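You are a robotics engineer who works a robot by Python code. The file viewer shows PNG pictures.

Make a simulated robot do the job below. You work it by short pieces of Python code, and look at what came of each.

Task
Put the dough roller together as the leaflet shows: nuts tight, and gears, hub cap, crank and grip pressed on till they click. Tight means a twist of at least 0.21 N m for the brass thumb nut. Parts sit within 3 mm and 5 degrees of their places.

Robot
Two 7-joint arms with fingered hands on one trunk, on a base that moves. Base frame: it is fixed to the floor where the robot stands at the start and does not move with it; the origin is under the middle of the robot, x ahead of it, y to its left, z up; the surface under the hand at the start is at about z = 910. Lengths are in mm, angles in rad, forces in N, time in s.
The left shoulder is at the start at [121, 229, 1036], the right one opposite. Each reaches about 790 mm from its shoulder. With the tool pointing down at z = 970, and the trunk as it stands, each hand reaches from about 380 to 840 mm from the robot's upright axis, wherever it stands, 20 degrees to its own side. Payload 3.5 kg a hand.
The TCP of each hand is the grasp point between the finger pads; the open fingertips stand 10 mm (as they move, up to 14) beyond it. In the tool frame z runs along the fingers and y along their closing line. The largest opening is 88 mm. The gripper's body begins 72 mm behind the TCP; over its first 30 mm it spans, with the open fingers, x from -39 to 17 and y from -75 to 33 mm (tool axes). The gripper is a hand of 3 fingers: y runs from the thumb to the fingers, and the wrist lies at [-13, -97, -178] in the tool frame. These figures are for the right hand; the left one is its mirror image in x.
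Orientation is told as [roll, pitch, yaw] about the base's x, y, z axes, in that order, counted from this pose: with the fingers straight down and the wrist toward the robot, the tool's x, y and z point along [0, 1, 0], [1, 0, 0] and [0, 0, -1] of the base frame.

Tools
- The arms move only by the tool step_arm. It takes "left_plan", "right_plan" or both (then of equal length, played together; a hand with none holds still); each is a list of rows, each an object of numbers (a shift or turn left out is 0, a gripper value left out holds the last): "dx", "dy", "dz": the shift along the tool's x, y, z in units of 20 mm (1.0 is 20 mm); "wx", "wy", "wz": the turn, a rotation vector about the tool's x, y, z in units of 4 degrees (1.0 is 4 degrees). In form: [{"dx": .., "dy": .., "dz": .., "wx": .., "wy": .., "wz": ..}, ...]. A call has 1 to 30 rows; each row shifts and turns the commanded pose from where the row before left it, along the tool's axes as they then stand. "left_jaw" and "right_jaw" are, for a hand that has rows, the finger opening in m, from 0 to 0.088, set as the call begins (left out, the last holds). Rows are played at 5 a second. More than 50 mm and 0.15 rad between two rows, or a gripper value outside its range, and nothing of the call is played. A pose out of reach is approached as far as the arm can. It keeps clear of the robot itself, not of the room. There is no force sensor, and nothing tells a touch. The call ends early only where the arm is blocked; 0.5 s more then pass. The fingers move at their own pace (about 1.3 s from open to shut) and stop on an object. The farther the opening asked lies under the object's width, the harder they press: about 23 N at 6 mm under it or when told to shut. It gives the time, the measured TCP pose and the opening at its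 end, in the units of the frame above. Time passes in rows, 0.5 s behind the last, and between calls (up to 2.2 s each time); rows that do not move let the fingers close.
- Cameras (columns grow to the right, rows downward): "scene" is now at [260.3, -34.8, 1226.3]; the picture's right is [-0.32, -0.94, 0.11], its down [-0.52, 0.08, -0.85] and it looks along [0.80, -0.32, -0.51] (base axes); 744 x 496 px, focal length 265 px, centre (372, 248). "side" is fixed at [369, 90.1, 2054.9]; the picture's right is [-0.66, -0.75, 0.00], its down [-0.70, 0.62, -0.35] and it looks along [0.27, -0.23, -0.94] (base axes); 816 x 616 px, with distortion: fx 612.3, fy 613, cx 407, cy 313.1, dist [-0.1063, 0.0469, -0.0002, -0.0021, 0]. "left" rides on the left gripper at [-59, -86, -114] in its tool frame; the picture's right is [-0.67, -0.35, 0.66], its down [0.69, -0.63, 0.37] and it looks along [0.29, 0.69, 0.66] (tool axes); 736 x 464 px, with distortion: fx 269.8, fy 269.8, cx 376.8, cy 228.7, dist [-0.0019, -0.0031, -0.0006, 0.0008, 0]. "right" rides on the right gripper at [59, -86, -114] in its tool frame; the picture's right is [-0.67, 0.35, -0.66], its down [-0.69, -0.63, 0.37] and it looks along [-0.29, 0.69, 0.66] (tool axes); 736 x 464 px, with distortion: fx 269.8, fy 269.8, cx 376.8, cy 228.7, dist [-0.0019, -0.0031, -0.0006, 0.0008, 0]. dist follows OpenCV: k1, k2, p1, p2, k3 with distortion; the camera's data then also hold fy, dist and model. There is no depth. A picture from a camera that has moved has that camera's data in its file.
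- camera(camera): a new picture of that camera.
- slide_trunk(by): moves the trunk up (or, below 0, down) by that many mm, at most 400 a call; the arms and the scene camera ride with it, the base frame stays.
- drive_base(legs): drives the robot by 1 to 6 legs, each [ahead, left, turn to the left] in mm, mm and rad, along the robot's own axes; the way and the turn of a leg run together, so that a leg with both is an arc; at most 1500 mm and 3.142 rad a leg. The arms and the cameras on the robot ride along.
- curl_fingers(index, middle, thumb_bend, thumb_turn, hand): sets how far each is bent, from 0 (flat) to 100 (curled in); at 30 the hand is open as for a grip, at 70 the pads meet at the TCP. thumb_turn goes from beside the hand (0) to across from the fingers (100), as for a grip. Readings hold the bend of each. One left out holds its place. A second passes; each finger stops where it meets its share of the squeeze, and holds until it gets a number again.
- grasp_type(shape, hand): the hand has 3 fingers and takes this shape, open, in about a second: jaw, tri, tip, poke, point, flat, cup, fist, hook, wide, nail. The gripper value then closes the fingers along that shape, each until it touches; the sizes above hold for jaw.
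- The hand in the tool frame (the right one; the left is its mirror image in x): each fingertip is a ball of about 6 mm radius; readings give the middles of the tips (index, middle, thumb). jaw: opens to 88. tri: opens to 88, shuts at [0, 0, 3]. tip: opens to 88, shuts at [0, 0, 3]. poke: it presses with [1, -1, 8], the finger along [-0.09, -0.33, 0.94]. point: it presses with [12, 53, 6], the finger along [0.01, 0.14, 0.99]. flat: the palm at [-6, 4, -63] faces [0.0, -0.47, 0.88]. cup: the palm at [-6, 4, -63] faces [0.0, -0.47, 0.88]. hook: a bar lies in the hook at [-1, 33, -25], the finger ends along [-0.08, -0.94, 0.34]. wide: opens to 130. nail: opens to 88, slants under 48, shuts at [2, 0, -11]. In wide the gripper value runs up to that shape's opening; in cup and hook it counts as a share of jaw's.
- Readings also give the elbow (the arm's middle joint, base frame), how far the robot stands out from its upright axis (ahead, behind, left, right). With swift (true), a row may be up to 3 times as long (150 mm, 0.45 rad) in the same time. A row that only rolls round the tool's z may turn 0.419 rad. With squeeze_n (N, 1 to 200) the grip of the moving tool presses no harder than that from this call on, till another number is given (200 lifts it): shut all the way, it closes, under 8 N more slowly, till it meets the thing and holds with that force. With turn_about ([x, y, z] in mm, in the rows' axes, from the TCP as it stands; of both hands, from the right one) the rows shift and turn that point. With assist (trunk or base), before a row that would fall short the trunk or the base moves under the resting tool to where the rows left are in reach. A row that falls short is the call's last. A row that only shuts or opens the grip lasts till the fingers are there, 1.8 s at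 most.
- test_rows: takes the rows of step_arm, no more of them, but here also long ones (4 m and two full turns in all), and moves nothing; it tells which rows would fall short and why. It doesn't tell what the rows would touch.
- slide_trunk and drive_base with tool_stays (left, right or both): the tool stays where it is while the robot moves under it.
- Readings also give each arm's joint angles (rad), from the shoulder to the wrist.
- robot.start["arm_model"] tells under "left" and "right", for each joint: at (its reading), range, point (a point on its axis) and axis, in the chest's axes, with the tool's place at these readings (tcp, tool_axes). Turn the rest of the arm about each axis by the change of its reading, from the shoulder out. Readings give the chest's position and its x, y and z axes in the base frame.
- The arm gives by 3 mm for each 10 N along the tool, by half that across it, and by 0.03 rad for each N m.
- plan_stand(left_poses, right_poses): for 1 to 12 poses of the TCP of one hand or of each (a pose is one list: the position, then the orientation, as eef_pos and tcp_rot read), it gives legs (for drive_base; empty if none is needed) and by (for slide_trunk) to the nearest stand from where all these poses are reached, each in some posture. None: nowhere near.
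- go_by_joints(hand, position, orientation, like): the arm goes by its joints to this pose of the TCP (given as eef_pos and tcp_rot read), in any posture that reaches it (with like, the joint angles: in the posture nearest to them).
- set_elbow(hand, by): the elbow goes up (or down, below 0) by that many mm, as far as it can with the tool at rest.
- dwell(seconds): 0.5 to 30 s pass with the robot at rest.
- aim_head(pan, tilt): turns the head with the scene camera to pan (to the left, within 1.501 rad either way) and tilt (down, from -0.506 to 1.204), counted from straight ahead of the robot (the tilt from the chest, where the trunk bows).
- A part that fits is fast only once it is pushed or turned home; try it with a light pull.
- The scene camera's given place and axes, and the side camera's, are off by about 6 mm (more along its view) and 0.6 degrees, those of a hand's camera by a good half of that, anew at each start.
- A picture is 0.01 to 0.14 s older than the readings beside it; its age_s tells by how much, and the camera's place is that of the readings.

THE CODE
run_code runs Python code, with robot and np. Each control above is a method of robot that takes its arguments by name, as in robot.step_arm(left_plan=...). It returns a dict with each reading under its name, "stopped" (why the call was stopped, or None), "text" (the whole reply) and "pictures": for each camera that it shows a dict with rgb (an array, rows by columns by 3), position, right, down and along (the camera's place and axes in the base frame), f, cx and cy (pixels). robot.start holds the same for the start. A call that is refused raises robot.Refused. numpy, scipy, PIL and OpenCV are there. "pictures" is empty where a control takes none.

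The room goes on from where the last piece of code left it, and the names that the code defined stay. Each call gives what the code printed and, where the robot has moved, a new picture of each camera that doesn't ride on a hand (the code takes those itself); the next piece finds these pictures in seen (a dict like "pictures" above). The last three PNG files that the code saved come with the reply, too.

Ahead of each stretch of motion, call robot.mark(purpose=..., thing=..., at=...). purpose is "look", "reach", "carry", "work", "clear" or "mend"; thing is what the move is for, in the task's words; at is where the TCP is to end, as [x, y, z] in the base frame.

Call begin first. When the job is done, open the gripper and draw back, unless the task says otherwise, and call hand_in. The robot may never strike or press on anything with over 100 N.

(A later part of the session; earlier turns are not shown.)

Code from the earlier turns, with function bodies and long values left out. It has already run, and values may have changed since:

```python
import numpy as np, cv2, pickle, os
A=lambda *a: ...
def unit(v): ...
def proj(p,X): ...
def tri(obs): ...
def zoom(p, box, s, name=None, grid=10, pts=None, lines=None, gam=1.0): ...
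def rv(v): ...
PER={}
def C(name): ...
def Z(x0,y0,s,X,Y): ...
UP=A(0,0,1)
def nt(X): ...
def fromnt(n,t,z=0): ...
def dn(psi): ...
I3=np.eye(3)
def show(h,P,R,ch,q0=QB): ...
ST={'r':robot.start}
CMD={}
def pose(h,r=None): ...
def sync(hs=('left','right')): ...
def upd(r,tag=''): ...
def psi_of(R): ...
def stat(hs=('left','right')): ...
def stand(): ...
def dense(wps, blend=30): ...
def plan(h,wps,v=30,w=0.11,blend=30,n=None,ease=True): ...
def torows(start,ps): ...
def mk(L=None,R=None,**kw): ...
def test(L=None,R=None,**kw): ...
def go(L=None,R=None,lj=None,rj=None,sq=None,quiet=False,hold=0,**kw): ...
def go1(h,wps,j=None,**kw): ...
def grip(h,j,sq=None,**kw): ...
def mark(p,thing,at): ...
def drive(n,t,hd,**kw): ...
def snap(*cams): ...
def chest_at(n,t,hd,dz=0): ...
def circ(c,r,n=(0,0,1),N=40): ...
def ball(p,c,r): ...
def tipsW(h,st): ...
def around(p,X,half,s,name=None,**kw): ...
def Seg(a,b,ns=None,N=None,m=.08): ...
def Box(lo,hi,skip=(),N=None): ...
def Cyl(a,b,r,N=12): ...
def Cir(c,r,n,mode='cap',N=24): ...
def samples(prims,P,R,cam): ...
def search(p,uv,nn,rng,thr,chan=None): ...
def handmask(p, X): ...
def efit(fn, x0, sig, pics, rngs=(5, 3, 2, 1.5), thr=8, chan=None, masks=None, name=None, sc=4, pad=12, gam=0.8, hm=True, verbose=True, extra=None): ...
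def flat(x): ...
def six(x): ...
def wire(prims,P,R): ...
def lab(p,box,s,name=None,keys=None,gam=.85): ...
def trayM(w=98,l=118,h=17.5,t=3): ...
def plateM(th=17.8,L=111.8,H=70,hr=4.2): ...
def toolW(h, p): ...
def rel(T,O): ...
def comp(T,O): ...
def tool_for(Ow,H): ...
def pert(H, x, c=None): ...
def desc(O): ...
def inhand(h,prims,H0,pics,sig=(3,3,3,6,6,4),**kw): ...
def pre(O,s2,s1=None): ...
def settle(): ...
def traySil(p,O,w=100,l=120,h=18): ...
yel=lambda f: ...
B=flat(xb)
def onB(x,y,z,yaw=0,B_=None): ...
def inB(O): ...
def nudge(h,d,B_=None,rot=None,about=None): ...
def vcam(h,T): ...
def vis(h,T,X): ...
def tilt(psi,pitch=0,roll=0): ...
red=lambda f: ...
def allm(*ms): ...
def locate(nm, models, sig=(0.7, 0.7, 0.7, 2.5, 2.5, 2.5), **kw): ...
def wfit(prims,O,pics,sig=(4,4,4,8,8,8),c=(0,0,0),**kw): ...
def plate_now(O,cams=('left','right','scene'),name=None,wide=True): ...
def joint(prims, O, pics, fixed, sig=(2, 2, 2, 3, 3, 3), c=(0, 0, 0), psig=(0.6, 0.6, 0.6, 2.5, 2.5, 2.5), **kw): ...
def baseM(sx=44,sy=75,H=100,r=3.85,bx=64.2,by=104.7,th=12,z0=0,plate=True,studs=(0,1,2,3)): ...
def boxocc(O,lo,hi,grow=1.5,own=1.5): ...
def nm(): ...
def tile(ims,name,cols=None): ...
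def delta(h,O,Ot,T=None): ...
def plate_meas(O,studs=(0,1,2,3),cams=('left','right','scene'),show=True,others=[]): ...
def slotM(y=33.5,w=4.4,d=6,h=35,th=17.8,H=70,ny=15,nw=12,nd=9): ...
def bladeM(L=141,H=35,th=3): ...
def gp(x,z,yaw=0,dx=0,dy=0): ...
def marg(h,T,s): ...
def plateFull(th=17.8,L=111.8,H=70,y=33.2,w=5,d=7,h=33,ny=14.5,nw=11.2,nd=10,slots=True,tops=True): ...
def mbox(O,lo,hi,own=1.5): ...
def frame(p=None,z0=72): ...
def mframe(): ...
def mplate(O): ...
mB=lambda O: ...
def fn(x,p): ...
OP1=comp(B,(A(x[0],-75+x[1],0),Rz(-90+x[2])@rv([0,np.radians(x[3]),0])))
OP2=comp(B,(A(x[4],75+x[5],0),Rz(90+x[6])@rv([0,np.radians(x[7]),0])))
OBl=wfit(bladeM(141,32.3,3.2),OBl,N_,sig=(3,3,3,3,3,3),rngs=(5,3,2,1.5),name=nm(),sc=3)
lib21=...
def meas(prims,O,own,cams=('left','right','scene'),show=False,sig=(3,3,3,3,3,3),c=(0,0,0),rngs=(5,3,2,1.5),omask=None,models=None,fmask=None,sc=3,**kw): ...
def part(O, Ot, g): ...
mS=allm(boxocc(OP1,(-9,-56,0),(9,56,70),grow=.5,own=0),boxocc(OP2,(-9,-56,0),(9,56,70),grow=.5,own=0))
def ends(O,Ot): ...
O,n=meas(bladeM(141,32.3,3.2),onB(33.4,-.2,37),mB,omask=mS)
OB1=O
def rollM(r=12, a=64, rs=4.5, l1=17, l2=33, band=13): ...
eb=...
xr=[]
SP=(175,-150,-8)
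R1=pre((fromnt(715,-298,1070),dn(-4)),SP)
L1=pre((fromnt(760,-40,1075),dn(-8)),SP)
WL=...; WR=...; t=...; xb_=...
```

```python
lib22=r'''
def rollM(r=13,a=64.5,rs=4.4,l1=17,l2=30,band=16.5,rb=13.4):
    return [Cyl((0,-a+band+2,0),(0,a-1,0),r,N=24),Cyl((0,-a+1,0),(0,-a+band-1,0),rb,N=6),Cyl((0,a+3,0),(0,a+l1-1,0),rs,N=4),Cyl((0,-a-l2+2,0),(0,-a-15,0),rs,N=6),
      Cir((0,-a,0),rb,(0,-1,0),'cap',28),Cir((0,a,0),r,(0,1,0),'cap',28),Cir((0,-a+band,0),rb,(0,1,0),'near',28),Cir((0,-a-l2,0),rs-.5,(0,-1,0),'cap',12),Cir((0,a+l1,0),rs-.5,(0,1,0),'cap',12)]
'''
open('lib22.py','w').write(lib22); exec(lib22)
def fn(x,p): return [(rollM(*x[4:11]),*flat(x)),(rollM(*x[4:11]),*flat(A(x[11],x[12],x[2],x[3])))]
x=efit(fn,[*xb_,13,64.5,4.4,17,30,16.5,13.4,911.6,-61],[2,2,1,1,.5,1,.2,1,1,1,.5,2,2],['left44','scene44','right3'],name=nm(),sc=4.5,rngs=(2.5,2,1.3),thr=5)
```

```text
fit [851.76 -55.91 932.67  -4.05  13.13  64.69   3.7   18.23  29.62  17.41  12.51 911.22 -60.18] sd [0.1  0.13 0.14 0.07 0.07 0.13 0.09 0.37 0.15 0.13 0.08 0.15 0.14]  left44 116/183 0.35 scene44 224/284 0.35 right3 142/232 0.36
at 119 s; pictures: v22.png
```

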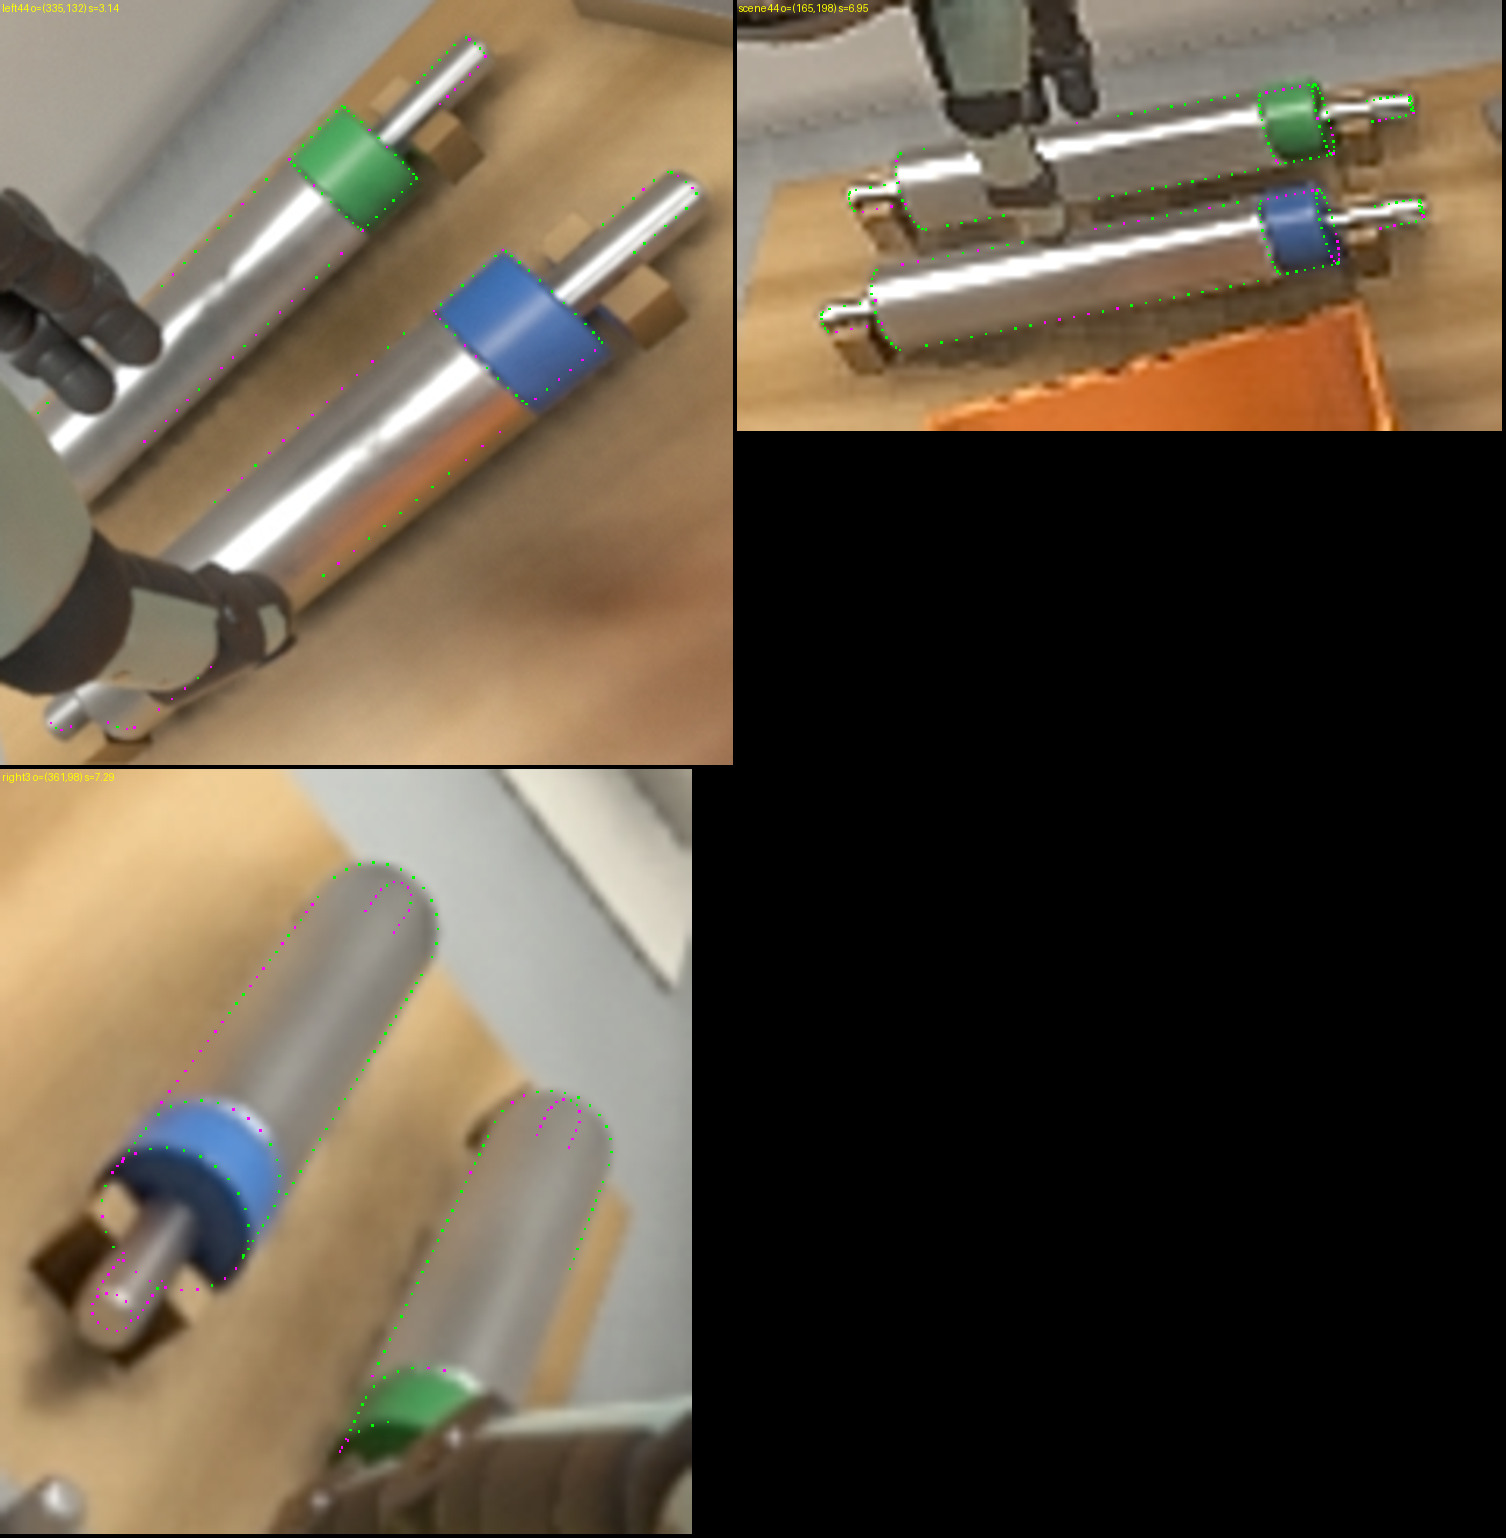

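```python
xb_=A(851.6,-56.0,932.0,-4.05); xl2=A(719.2,-298,919.5,-3.9)
GL=gp(xb_,3.3,dy=-1.8); GR=gp(xl2,22,dy=.5)
go(L=[GL],R=[GR],v=12,lj=42)
go(L=[CMD['left']],lj=12,sq=9,hold=1); go(R=[CMD['right']],rj=0,sq=6,hold=1)
print(ST['r']['left_fingertips'],ST['r']['right_fingertips'])
HR0=rel(pose('left'),flat(xb_)); HB0=rel(pose('right'),flat(xl2))
mark('carry','scraper and blue roller',CMD['right'][0]+UP*80)
go(L=[(CMD['left'][0]+UP*25,CMD['left'][1])],R=[(CMD['right'][0]+UP*25,CMD['right'][1])],v=8)
print(ST['r']['left_fingertips'],ST['r']['right_fingertips'])
n=snap('left','right','scene')
RM=rollM(13.3,64.7,4.4,17.5,29.8,17.2,13.6)
HR=inhand('left',RM,HR0,[n[0],n[2]],sig=(2,2,2,0,4,4),rngs=(6,4,2.5,1.5),name=nm(),sc=4,thr=5); print(HR[0],desc(comp(pose('left'),HR)))
HB=inhand('right',bladeM(141,32.3,3.2),HB0,n[1:],rngs=(8,5,3,2,1.5)); print(HB[0],desc(comp(pose('right'),HB)))
```

```text
l t121 nt [853.  -58.1 935.1] psi -4.1 z [ 0. -0. -1.] err [ 1.5 -0.3 -0.2] rot [-0.01 -0.17 -0.05] w 41.9 q [ 1.7  0.9 -1.6  1.4  1.4 -1.1  1.5] el [ 568.  170. 1186.]
r t121 nt [ 717.4 -298.1  942.2] psi -3.6 z [-0. -0. -1.] err [-1.8 -0.6  0.7] rot [-0.22  0.13  0.26] w 23.7 q [ 1.3  0.7 -1.   1.8  1.3 -1.8  1.7] el [ 459. -541. 1081.]
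l t122 nt [853.4 -58.2 935.3] psi -4.1 z [ 0. -0. -1.] err [ 1.9 -0.4  0. ] rot [-0.01 -0.17 -0.05] w 24.7 q [ 1.7  0.9 -1.6  1.4  1.4 -1.1  1.5] el [ 568.  170. 1186.]
r t124 nt [ 718.9 -297.9  942.1] psi -3.8 z [-0. -0. -1.] err [-0.4 -0.4  0.6] rot [-0.22  0.13  0.15] w 0.0 q [ 1.3  0.7 -1.   1.8  1.3 -1.8  1.7] el [ 459. -541. 1081.]
[[-5.0, 17.2, 2.7], [9.7, 18.1, 2.8], [0.2, -17.8, 1.8]] [[4.6, 5.2, 4.2], [-10.1, 6.2, 2.9], [0.0, -7.5, 2.7]]
l t126 nt [850.9 -56.3 961.2] psi -4.1 z [ 0.  0. -1.] err [-0.6  1.5  0.9] rot [ 0.1  -0.18 -0.05] w 24.6 q [ 1.7  0.9 -1.6  1.4  1.5 -1.2  1.4] el [ 567.  178. 1197.]
r t126 nt [ 718.3 -297.9  967.4] psi -3.6 z [-0. -0. -1.] err [-0.9 -0.4  0.9] rot [-0.22  0.13  0.26] w 0.0 q [ 1.3  0.7 -1.   1.8  1.4 -1.8  1.7] el [ 462. -541. 1095.]
[[-5.0, 17.2, 2.7], [9.7, 18.1, 2.8], [0.2, -17.8, 1.8]] [[4.7, 4.6, 4.5], [-10.1, 6.2, 2.9], [0.0, -7.5, 2.7]]
['left45', 'right45', 'scene45']
fit [-1.89 -0.47 -4.36  0.   -1.19  0.1 ] sd [0.05 0.11 0.16 0.   0.13 0.1 ]  left45 61/99 0.33 scene45 103/141 0.36
[ 0.24 -2.69 -1.12] nt [848.24 -55.87 962.31]  rx,ry,yaw [-1.07 -0.   -4.16]
fit [ 0.75  0.43  1.42  9.5  -0.74 -1.35] sd [0.11 0.37 0.49 0.41 0.39 0.3 ]  right45 39/52 0.21 scene45 68/78 0.39
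[ 0.47 -2.93 23.77] nt [ 715.39 -297.37  943.63]  rx,ry,yaw [-0.66  9.51 -2.52]
at 126 s; pictures: scene, side, v23.png
```

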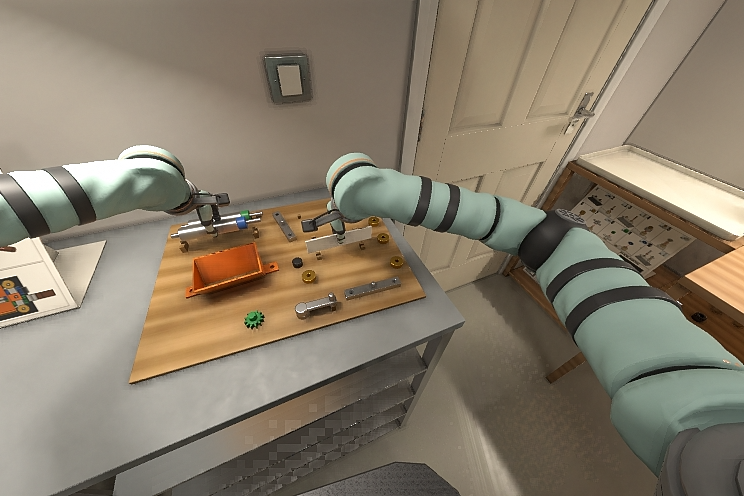

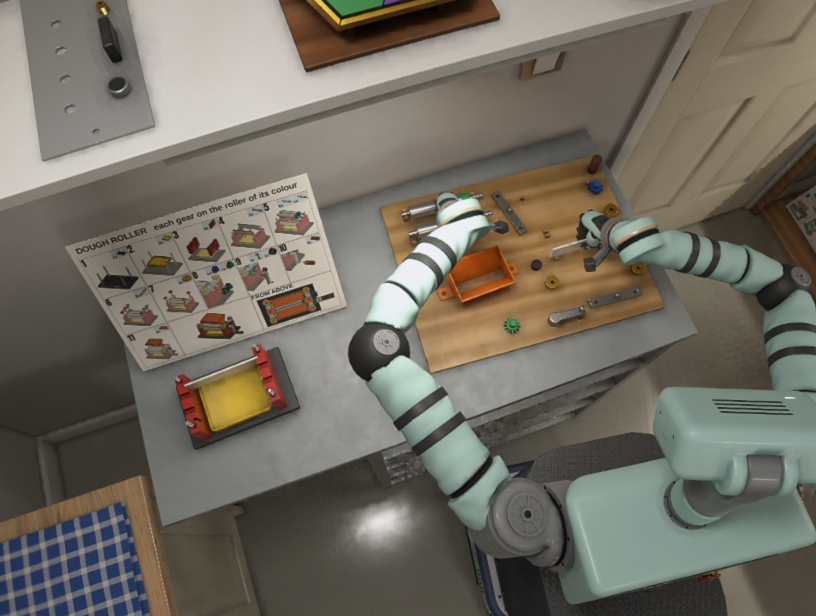

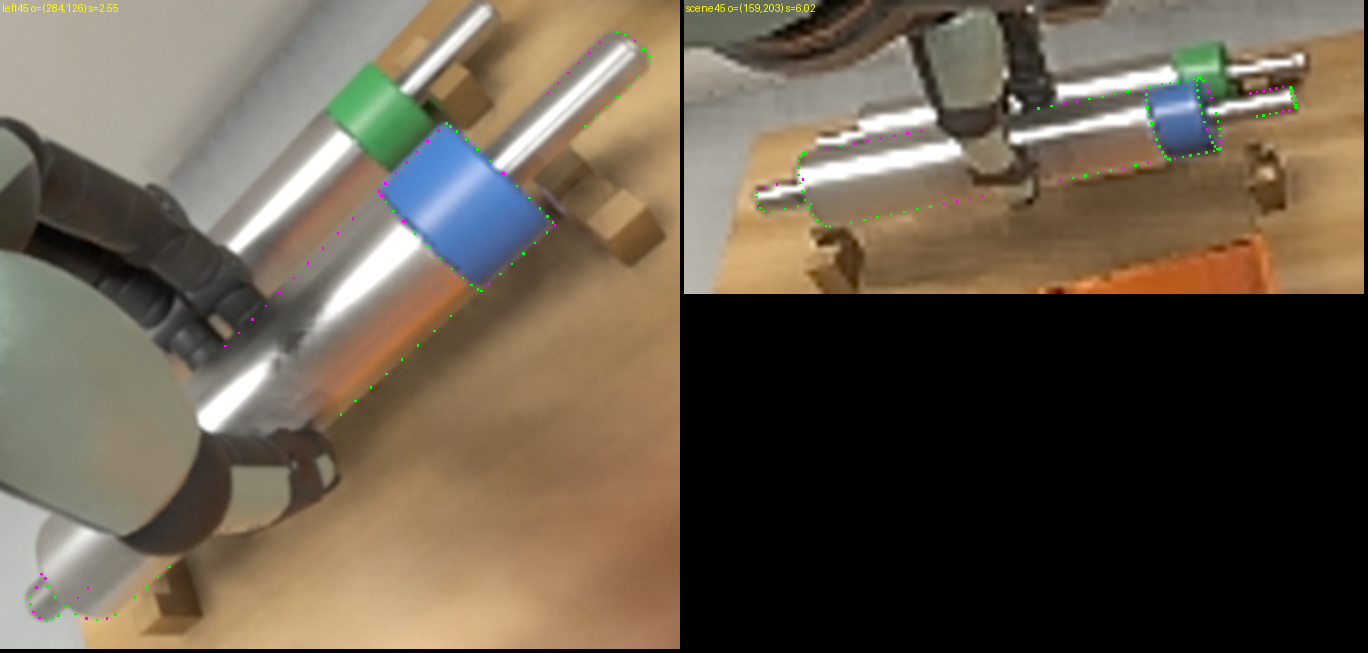

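```python
def fn(x,p): return [(rollM(*x[6:13]),*comp(toolW('left',p),pert(HR,x)))]
x=efit(fn,[0,0,0,0,0,0,13.7,64.7,4.5,17.5,29.8,17.2,14],[2,2,2,0,2,2,.5,.5,.3,1,1,.5,.5],n,rngs=(3,2,1.3),thr=4,name=nm(),sc=3.1)
HR=pert(HR,x); RM=rollM(*x[6:13]); print(HR[0])
X=[onB(-33,70,70)[0],onB(-33,-70,70)[0],onB(-33,70,110)[0],onB(-33,-70,110)[0]]
for T in [(fromnt(700,655,1065),tilt(-45,5)),(fromnt(690,655,1075),tilt(-60,5)),(fromnt(680,660,1075),tilt(-70,0))]: vis('left',T,X)
```

```text
fit [ 0.06  0.76  0.27  0.   -0.12  0.25 13.88 64.79  4.84 18.83 29.62 17.05 13.92] sd [0.16 0.17 0.23 0.   0.15 0.11 0.07 0.2  0.06 0.31 0.14 0.12 0.08]  left45 86/98 0.26 right45 7/134 0.42 scene45 117/140 0.34
[ 0.32 -1.92 -0.85]
left cam [ 595.  680. 1168.] px [[590.0, 113.0], [580.0, -8.0], [576.0, 67.0], [568.0, -56.0]] d [243. 354. 216. 336.]
left cam [ 595.  706. 1178.] px [[519.0, 132.0], [489.0, 50.0], [500.0, 98.0], [472.0, 18.0]] d [268. 382. 242. 364.]
left cam [ 599.  718. 1185.] px [[467.0, 133.0], [429.0, 65.0], [447.0, 105.0], [411.0, 38.0]] d [282. 396. 256. 378.]
at 126 s; pictures: v24.png
```

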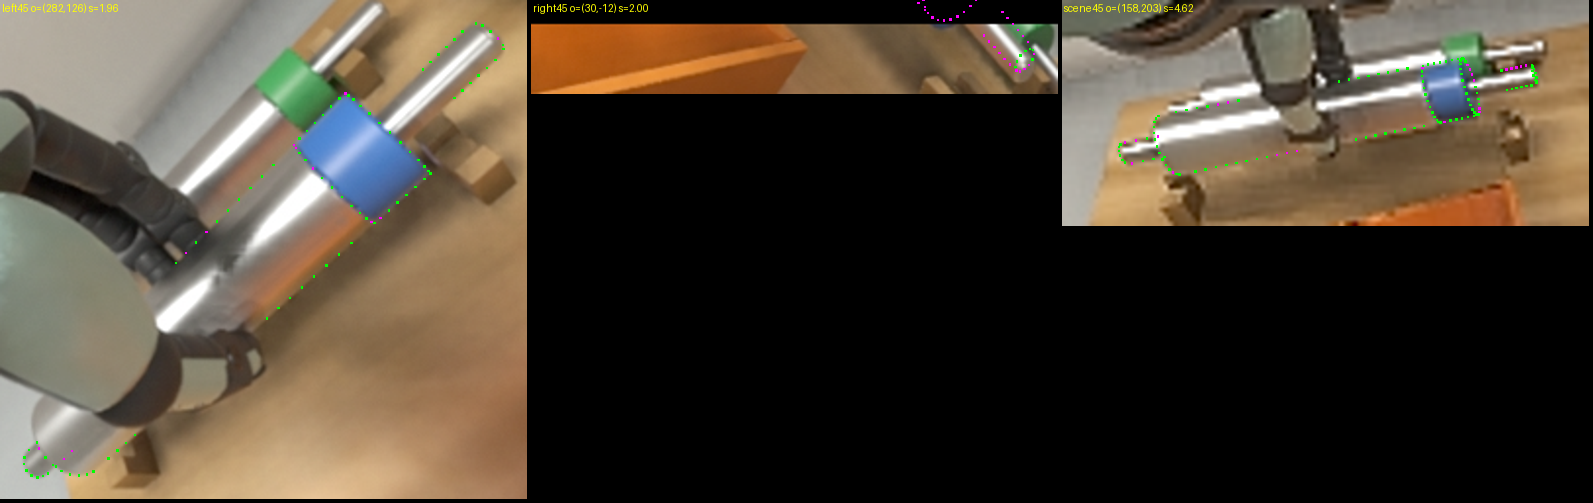

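```python
SA=(178,310,6)
VL=(fromnt(700,655,1072),tilt(-50,10))
T2=tool_for(onB(-33.1,-.2,77),HB); R1=pre((T2[0]+UP*55,T2[1]),SA); L1=pre(VL,SA); print(nt(R1[0]),nt(L1[0]))
WL=[(CMD['left'][0]+UP*70,CMD['left'][1]),L1]; WR=[(CMD['right'][0]+UP*70,CMD['right'][1]),R1]
t=test(L=WL,R=WR,blend=70)
if t.startswith('every'):
    mark('carry','scraper',T2[0]); go(L=WL,R=WR,blend=70,v=24)
    drive(*SA); settle()
    n=snap('right','scene'); HB=inhand('right',bladeM(141,32.3,3.2),HB,n,rngs=(6,4,3,2,1.5),sig=(1,1,1,3,3,3)); print(HB[0])
    T2=tool_for(onB(-33.1,-.2,76),HB); go(R=[(T2[0]+UP*32,T2[1]),T2],v=12,blend=16)
    mS=allm(boxocc(OP1,(-9,-56,0),(9,56,70),grow=.5,own=0),boxocc(OP2,(-9,-56,0),(9,56,70),grow=.5,own=0))
    mRoll=lambda: boxocc(comp(pose('left'),HR),(-14,-96,-14),(14,84,14),own=0)
    O,n=meas(bladeM(141,32.3,3.2),comp(pose('right'),HB),mB,show=True,fmask=allm(mframe(),mB(OB1),mRoll()),omask=mRoll())
```

```text
[ 638.01 -124.7  1079.62] [ 763.39   61.6  1072.  ]
test 14 rows: every row is in reach
left fingertips at the last pose, as now bent (base frame): [[729.0, -240.0, 1072.0], [744.0, -239.0, 1072.0], [732.0, -204.0, 1067.0]]
right fingertips at the last pose, as now bent (base frame): [[554.0, -348.0, 1076.0], [547.0, -361.0, 1078.0], [542.0, -346.0, 1077.0]]
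l t130 nt [ 762.9   61.2 1071.3] psi -64.7 z [ 0.08 -0.15 -0.98] err [-0.5 -0.4 -0.7] rot [ 0.22 -0.27  0.31] w 25.0 q [ 1.4  1.5 -1.1  1.6  2.5 -1.1 -0.4] el [ 463.  314. 1203.]
r t130 nt [ 638.6 -125.1 1079.9] psi -13.3 z [ 0.16 -0.03 -0.99] err [ 0.6 -0.4  0.3] rot [0.01 0.27 0.02] w 0.0 q [ 1.9  0.4 -1.2  1.8  1.8 -2.3  2.6] el [ 502. -399. 1227.]
stand [179.75 306.52   5.93]
['right46', 'scene46']
fit [ 0.09 -1.17 -0.75 -2.35  1.87 -3.28] sd [0.12 0.44 0.62 0.57 0.48 0.32]  right46 23/49 0.35 scene46 40/51 0.40
[ 1.21 -3.16 23.1 ]
r t136 nt [ 628.   442.9 1023.2] psi -1.7 z [ 0.13 -0.01 -0.99] err [-0.   0.3  0.2] rot [ 0.19 -0.31  0.03] w 0.0 q [ 1.8  0.3 -1.3  1.8  1.8 -2.2  2.7] el [ 571.  154. 1203.]
['left47', 'right47', 'scene47']
fit [-0.92  0.16  0.44 -0.23  2.11  1.36] sd [0.09 0.11 0.16 0.19 0.21 0.08]  left47 21/57 0.23 right47 30/47 0.27 scene47 33/47 0.31
  per [[-0.5, 1.3, 0.8, -1.1, 1.2, -1.7], [0.3, 1.6, 0.1, 2.7, 1.5, -2.0], [-0.2, 0.0, 0.2, -0.9, 0.5, -1.0]]
   inB [-33.9    0.34  76.61] rx,ry,yaw [-0.03  1.79  1.39]
at 135 s; pictures: scene, side, v25.png
```

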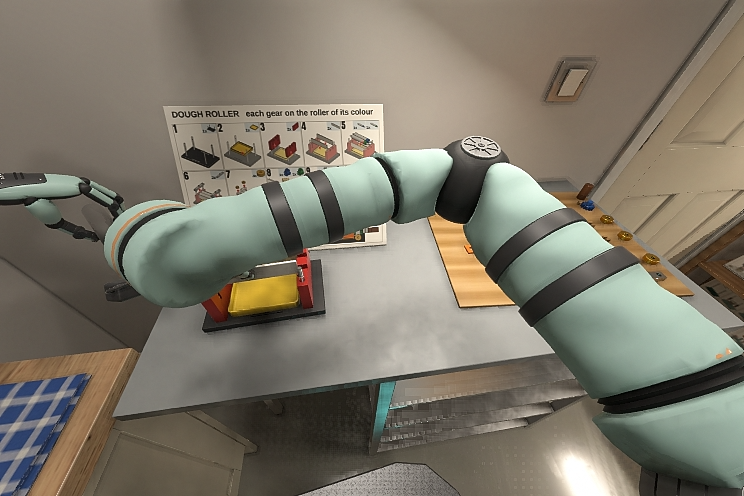

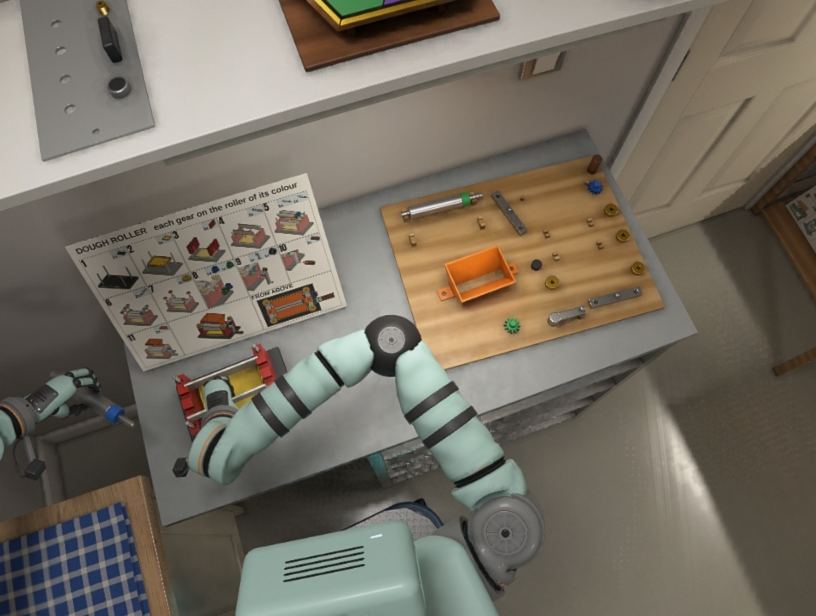

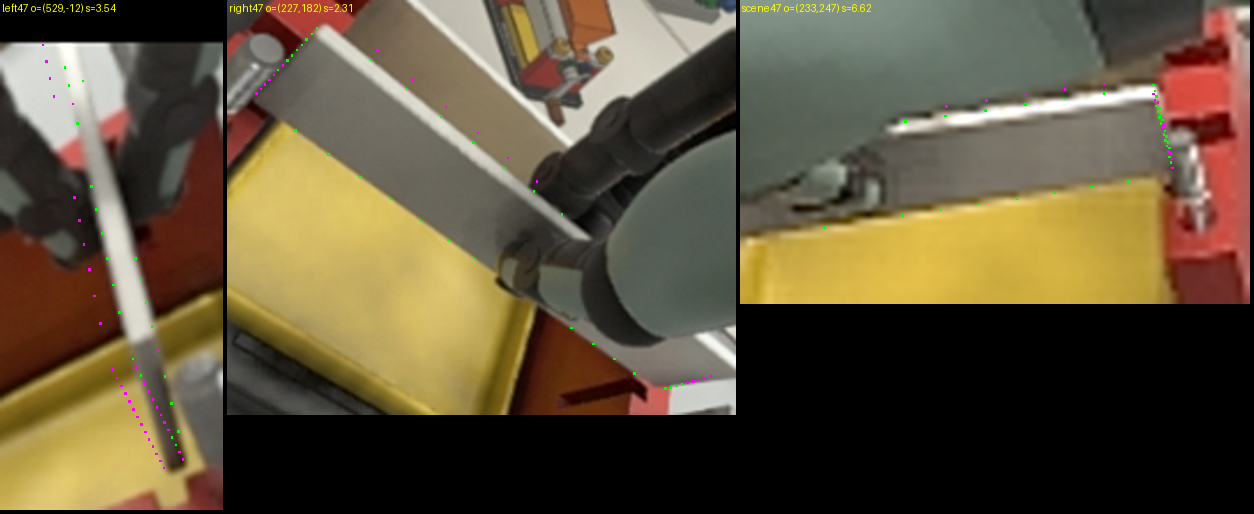

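```python
lib23=r'''
def score(prims,O,pics,masks=None,chan=None):
    s=0
    for k in pics:
        p=C(k); X,T,V=samples(prims(p,O) if callable(prims) else prims,*O,p['position']); uv=proj(p,X); t=proj(p,X+.2*T)-uv; t/=np.linalg.norm(t,axis=1)[:,None]+1e-12
        d,ok=search(p,uv,np.stack([t[:,1],-t[:,0]],1),1.5,6,chan); V=V&~handmask(p,X)
        if masks: V=V&masks(p,X,uv)
        s+=(np.exp(-(d/.6)**2)*ok*V).sum()
    return s
def multi(prims,O,pics,starts,masks=None,name=None,sc=3,**kw):
    res=[]
    for x in starts:
        o=wfit(prims,comp(O,pert((np.zeros(3),I3),A(x))),pics,masks=masks,verbose=False,**kw); res.append((score(prims,o,pics,masks),o))
    res.sort(key=lambda r:-r[0]); print('  scores',[round(r[0]) for r in res]); kw['rngs']=(1.5,)
    return wfit(prims,res[0][1],pics,masks=masks,name=name,sc=sc,**kw)
'''
open('lib23.py','w').write(lib23); exec(lib23)
BS=[(dx,0,0,0,ry,0) for dx in(-3,-1.5,0,1.5) for ry in(0,-3)]
O=multi(bladeM(141,32.3,3.2),O,n,BS,sig=(3,3,3,4,4,3),rngs=(3,2,1.5),masks=mRoll(),name=nm()); print(inB(O))
```

```text
scores [99, 98, 98, 98, 78, 77, 77, 76]
fit [ 0.    0.02 -0.    0.02 -0.04 -0.  ] sd [0.08 0.1  0.15 0.19 0.21 0.05]  left47 36/46 0.34 right47 42/49 0.21 scene47 37/47 0.32
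inB [-33.71   0.71  76.67] rx,ry,yaw [ 0.47 -4.64  1.75]
at 135 s; pictures: v26.png
```

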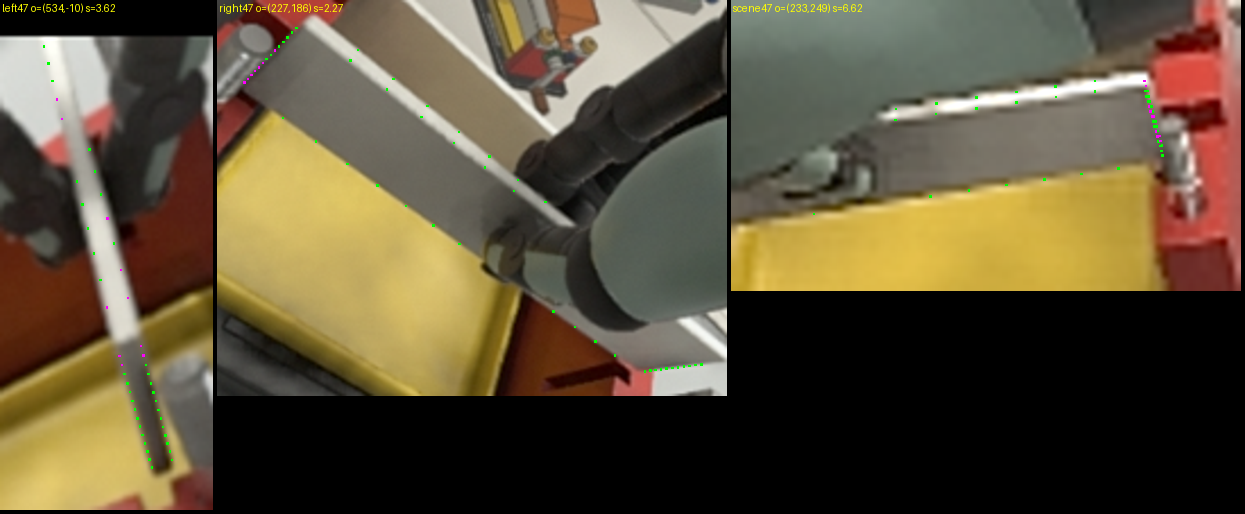

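```python
BS=[(dx,0,0,0,ry,0) for dx,ry in((0,0),(-1.5,0),(1.5,0),(0,3),(0,-3))]
def blade_meas(Ot,show=False):
    O,n=meas(bladeM(141,32.3,3.2),Ot,mB,fmask=allm(mframe(),mB(OB1),mRoll()),omask=allm(mS,mRoll()))
    O=multi(bladeM(141,32.3,3.2),Ot,n,BS,sig=(3,3,3,4,4,3),rngs=(3,2,1.5),masks=allm(mS,mRoll()),name=nm() if show else None); print('  ',inB(O),ends(O,Ot).round(2).tolist()); return O
ok=False
for z,g in ((72.5,.8),(71.8,.6),(71.5,.6)):
    Ot=onB(-33.1,-.2,z); go(R=[delta('right',O,part(O,Ot,g))],v=2.5,w=.03)
    O=blade_meas(Ot); e=ends(O,Ot)
    if np.abs(e[:,0]).max()<.8 and abs(e[0,1])<1.6: ok=True; break
if ok:
    go(R=[delta('right',O,part(O,onB(-33.1,-.2,70.6),.5)),delta('right',O,part(O,onB(-33.1,-.2,65),.5))],v=2,w=.02,blend=0)
    O=blade_meas(onB(-33.1,-.2,65),True)
```

```text
r t137 nt [ 630.3  443.4 1019. ] psi -3.3 z [ 0.04 -0.04 -1.  ] err [-0.1  1.3  0.3] rot [-0.14 -0.04  0.09] w 0.0 q [ 1.8  0.3 -1.3  1.7  1.8 -2.2  2.6] el [ 569.  155. 1201.]
['left48', 'right48', 'scene48']
  per [[-0.8, 1.2, 0.7, -1.0, 0.7, -1.4], [1.8, 0.2, -0.1, 0.9, -0.5, -3.0], [0.1, -0.0, 0.1, -0.4, 1.0, -1.1]]
   inB [-32.47   0.32  72.18] rx,ry,yaw [ 0.04  0.54 -0.45]
  scores [114, 114, 114, 82, 78]
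fit [-0.    0.01  0.    0.    0.   -0.  ] sd [0.08 0.1  0.15 0.18 0.19 0.05]  left48 51/52 0.36 right48 41/47 0.20 scene48 47/55 0.29
   inB [-32.46   0.33  72.17] rx,ry,yaw [ 0.04  0.54 -0.45] [[1.19, 0.52, -0.28], [0.08, 0.53, -0.37]]
r t138 nt [ 629.   443.1 1019.8] psi -2.8 z [ 0.05 -0.04 -1.  ] err [-0.8  1.3  1.4] rot [-0.32 -0.01  0.14] w 0.0 q [ 1.8  0.3 -1.3  1.7  1.8 -2.2  2.6] el [ 569.  159. 1196.]
['left49', 'right49', 'scene49']
  per [[-0.7, 1.3, 0.6, -1.4, 1.2, -1.4], [1.6, -0.1, 0.1, 1.9, 0.1, -3.3], [-0.2, 0.2, 0.2, -1.2, 0.7, -0.9]]
   inB [-32.98   0.14  71.59] rx,ry,yaw [-0.26  0.12 -0.15]
  scores [115, 114, 114, 114, 99]
fit [-0.   -0.01  0.03 -0.04  0.   -0.  ] sd [0.08 0.11 0.15 0.18 0.19 0.05]  left49 50/52 0.36 right49 41/47 0.24 scene49 50/54 0.29
   inB [-32.98   0.15  71.59] rx,ry,yaw [-0.25  0.12 -0.15] [[0.3, 0.35, -0.52], [-0.07, 0.36, 0.1]]
r t139 nt [ 629.3  442.6 1012.5] psi -2.8 z [ 0.05 -0.03 -1.  ] err [-0.4  1.1  0.7] rot [-0.18  0.19  0.01] w 0.0 q [ 1.8  0.3 -1.3  1.7  1.8 -2.2  2.6] el [ 570.  155. 1195.]
['left50', 'right50', 'scene50']
  per [[-0.7, 1.4, 0.8, -1.1, 0.9, -1.6], [1.4, -0.2, -0.5, 0.6, 1.1, -2.4], [-0.3, 0.1, 0.3, -1.2, 0.6, -0.8]]
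   inB [-33.33  -0.45  64.87] rx,ry,yaw [ 0.19  0.08 -0.08]
  scores [107, 107, 106, 106, 106]
fit [ 0.    0.01  0.02 -0.04 -0.03 -0.01] sd [0.09 0.11 0.16 0.2  0.19 0.06]  left50 49/49 0.32 right50 39/46 0.23 scene50 35/49 0.22
   inB [-33.33  -0.45  64.88] rx,ry,yaw [ 0.16  0.06 -0.08] [[-0.12, -0.25, 0.08], [-0.33, -0.25, -0.31]]
at 139 s; pictures: scene, side, v27.png
```

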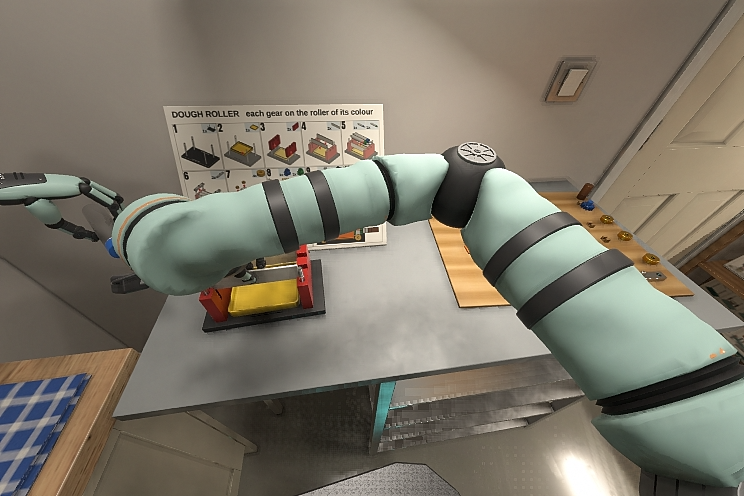

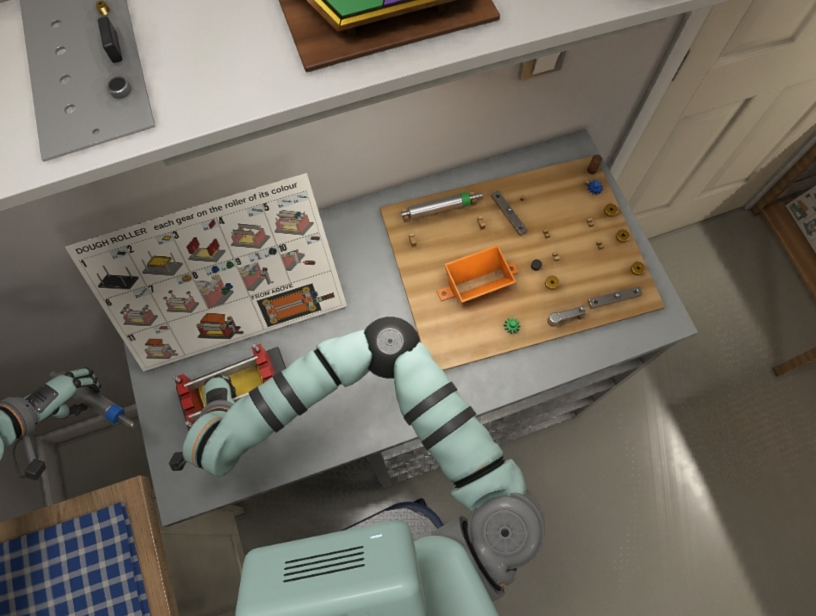

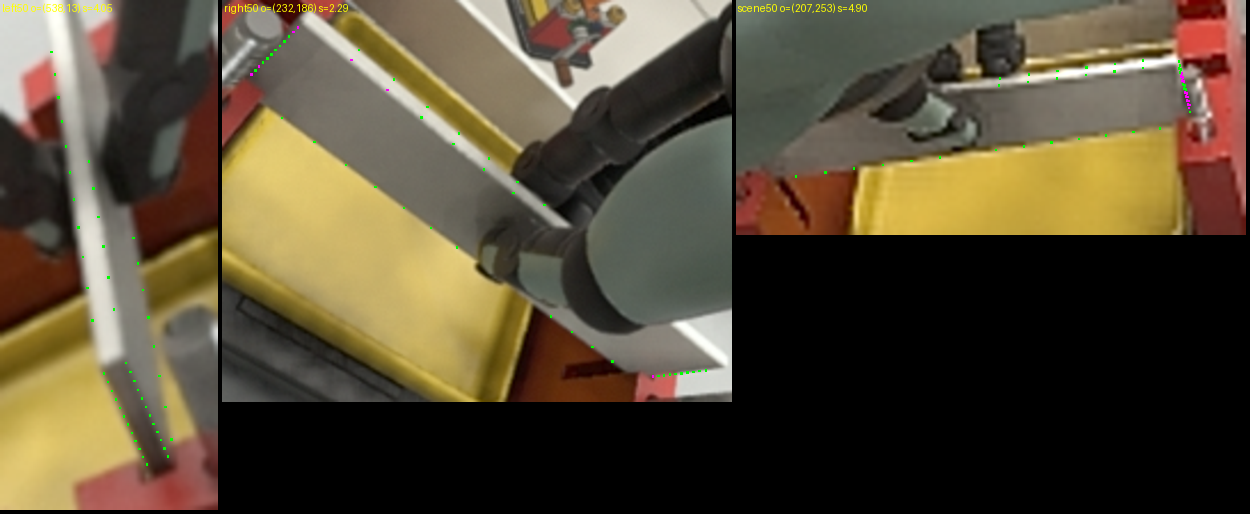

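```python
go(R=[nudge('right',(.1,0,-28))],v=6)
O=blade_meas(onB(-33.1,-.2,37)); OB2=onB(-33.1,-.2,37); OB1=onB(33.4,-.2,37)
assert rel(B,O)[0][2]<39
mark('clear','scraper',CMD['right'][0]+UP*80); grip('right',24)
VR=(fromnt(690,225,1030),tilt(45,12)); vis('right',VR,[onB(14,-95,65)[0],onB(14,65,80)[0],onB(-44,-75,100)[0],onB(14,-65,100)[0]])
WR=[(CMD['right'][0]+UP*70,CMD['right'][1]),(fromnt(670,280,1065),tilt(30,8)),VR]
n=snap('left'); HR=inhand('left',RM,HR,n,sig=(1,1,1,0,3,3),rngs=(6,4,2.5,1.5),thr=4); print(HR[0])
def rollT(x,y,z,tl=0,pitch=0): P,R=onB(x,y,z); return P,R@rv([np.radians(tl),0,0])@rv([0,-np.radians(pitch),0])
T2=tool_for(rollT(14.5,0,90,0,18),HR); WL=[(T2[0]+UP*55,T2[1]),T2]
t=test(R=WR,blend=50); t2=test(L=WL,blend=40)
if t.startswith('every') and t2.startswith('every'):
    go(R=WR,blend=50,v=26); mark('carry','blue roller',onB(14.5,0,65)[0]); go(L=WL,blend=40,v=20)
    n=snap('left','right','scene','side')
    tile([zoom(C(n[0]),(250,50,736,464),1.7,grid=0),zoom(C(n[1]),(0,0,486,414),1.7,grid=0)],nm())
```

```text
r t140 nt [629.2 442.1 984.3] psi -2.8 z [ 0.05 -0.03 -1.  ] err [-0.6  0.5  0.5] rot [-0.18  0.19  0.01] w 0.0 q [ 1.8  0.3 -1.3  1.7  1.7 -2.2  2.6] el [ 568.  158. 1178.]
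['left51', 'right51', 'scene51']
  per [[-0.5, 1.4, 0.8, -1.1, 0.9, -1.8], [1.0, -0.4, -0.9, 0.4, 0.8, -2.4], [-0.0, 0.2, 0.1, -0.3, 1.0, -2.0]]
   inB [-33.27  -0.2   36.81] rx,ry,yaw [0.45 0.31 0.23]
  scores [54, 54, 54, 54, 42]
fit [ 0.   -0.    0.01 -0.01  0.    0.  ] sd [0.22 3.   0.31 0.45 0.24 0.28]  left51 16/19 0.25 right51 24/24 0.27 scene51 21/21 0.15
   inB [-33.27  -0.2   36.82] rx,ry,yaw [0.45 0.31 0.24] [[-0.45, -0.0, 0.36], [0.12, 0.0, -0.73]]
r t142 nt [629.2 442.1 984.4] psi -2.8 z [ 0.05 -0.03 -1.  ] err [-0.6  0.5  0.6] rot [-0.18  0.19  0.01] w 21.7 q [ 1.8  0.3 -1.3  1.7  1.7 -2.2  2.6] el [ 568.  158. 1178.]
right cam [ 571.  195. 1125.] px [[272.0, 153.0], [243.0, 13.0], [205.0, 60.0], [288.0, 94.0]] d [234. 353. 207. 237.]
['left52']
fit [ 0.95 -0.1   0.22  0.    0.13 -0.59] sd [0.06 0.15 0.21 0.   0.17 0.13]  left52 45/99 0.35
[ 1.24 -2.03 -0.63]
test 12 rows: every row is in reach
right fingertips at the last pose, as now bent (base frame): [[740.0, -29.0, 1031.0], [745.0, -43.0, 1031.0], [708.0, -48.0, 1024.0]]
test 12 rows: left hand would fall short: row 7, 8, 9, 10, 11, 12 (row 7: the arm would meet the other arm; short by 8.0 mm and 0.035 rad; the last pose is in reach with the trunk moved by -100.0 mm; with assist the robot looks for a place from which the rows are in reach)
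left fingertips at the last pose, as now bent (base frame): [[807.0, 158.0, 1016.0], [812.0, 171.0, 1016.0], [777.0, 174.0, 1005.0]]
at 142 s; pictures: scene, side
```

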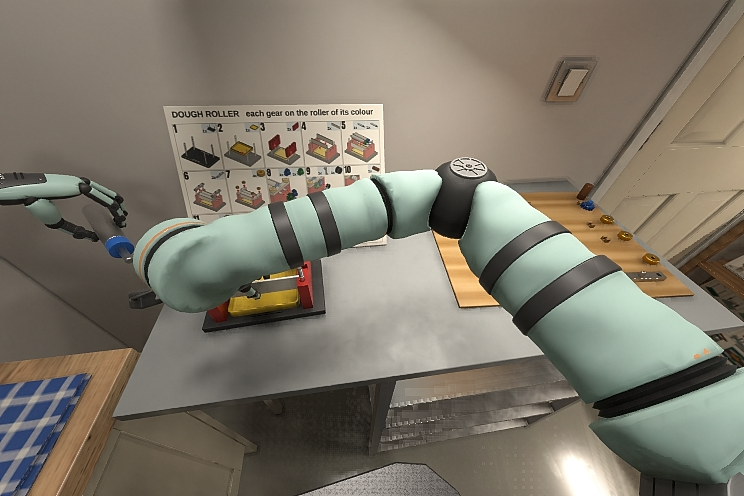

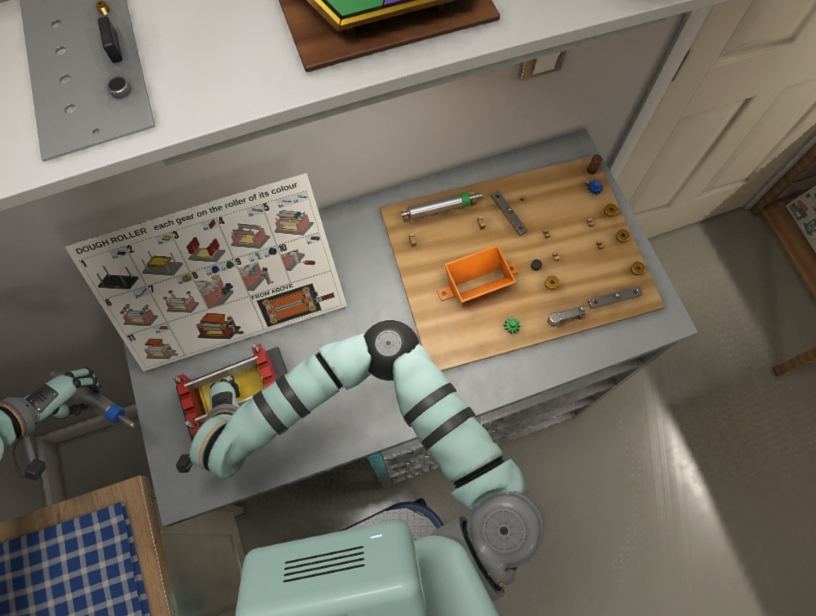

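```python
go(R=WR,blend=50,v=26)
t2=test(L=WL,blend=40)
if t2.startswith('every'):
    mark('carry','blue roller',onB(14.5,0,65)[0]); go(L=WL,blend=40,v=20)
    n=snap('left','right','scene','side')
    tile([zoom(C(n[0]),(250,50,736,464),1.7,grid=0),zoom(C(n[1]),(0,0,486,414),1.7,grid=0)],nm())
```

```text
r t146 nt [ 689.7  227.2 1031.6] psi 44.8 z [ 0.15  0.15 -0.98] err [-0.3  2.2  1.6] rot [-0.02  0.1  -0.15] w 21.7 q [ 1.   1.  -0.5  2.1  1.5 -1.5  0.9] el [ 492. -118. 1069.]
test 12 rows: every row is in reach
left fingertips at the last pose, as now bent (base frame): [[807.0, 157.0, 1016.0], [813.0, 171.0, 1017.0], [777.0, 173.0, 1006.0]]
l t150 nt [ 676.5  444.9 1014.8] psi 2.4 z [ 0.31  0.04 -0.95] err [-1.  -0.   1.1] rot [-0.01 -0.06 -0.18] w 24.5 q [ 1.7  1.  -1.4  2.2  1.2 -1.7  2.2] el [ 467.  725. 1206.]
['left53', 'right53', 'scene53', 'side53']
at 150 s; pictures: scene, side, v28.png
```

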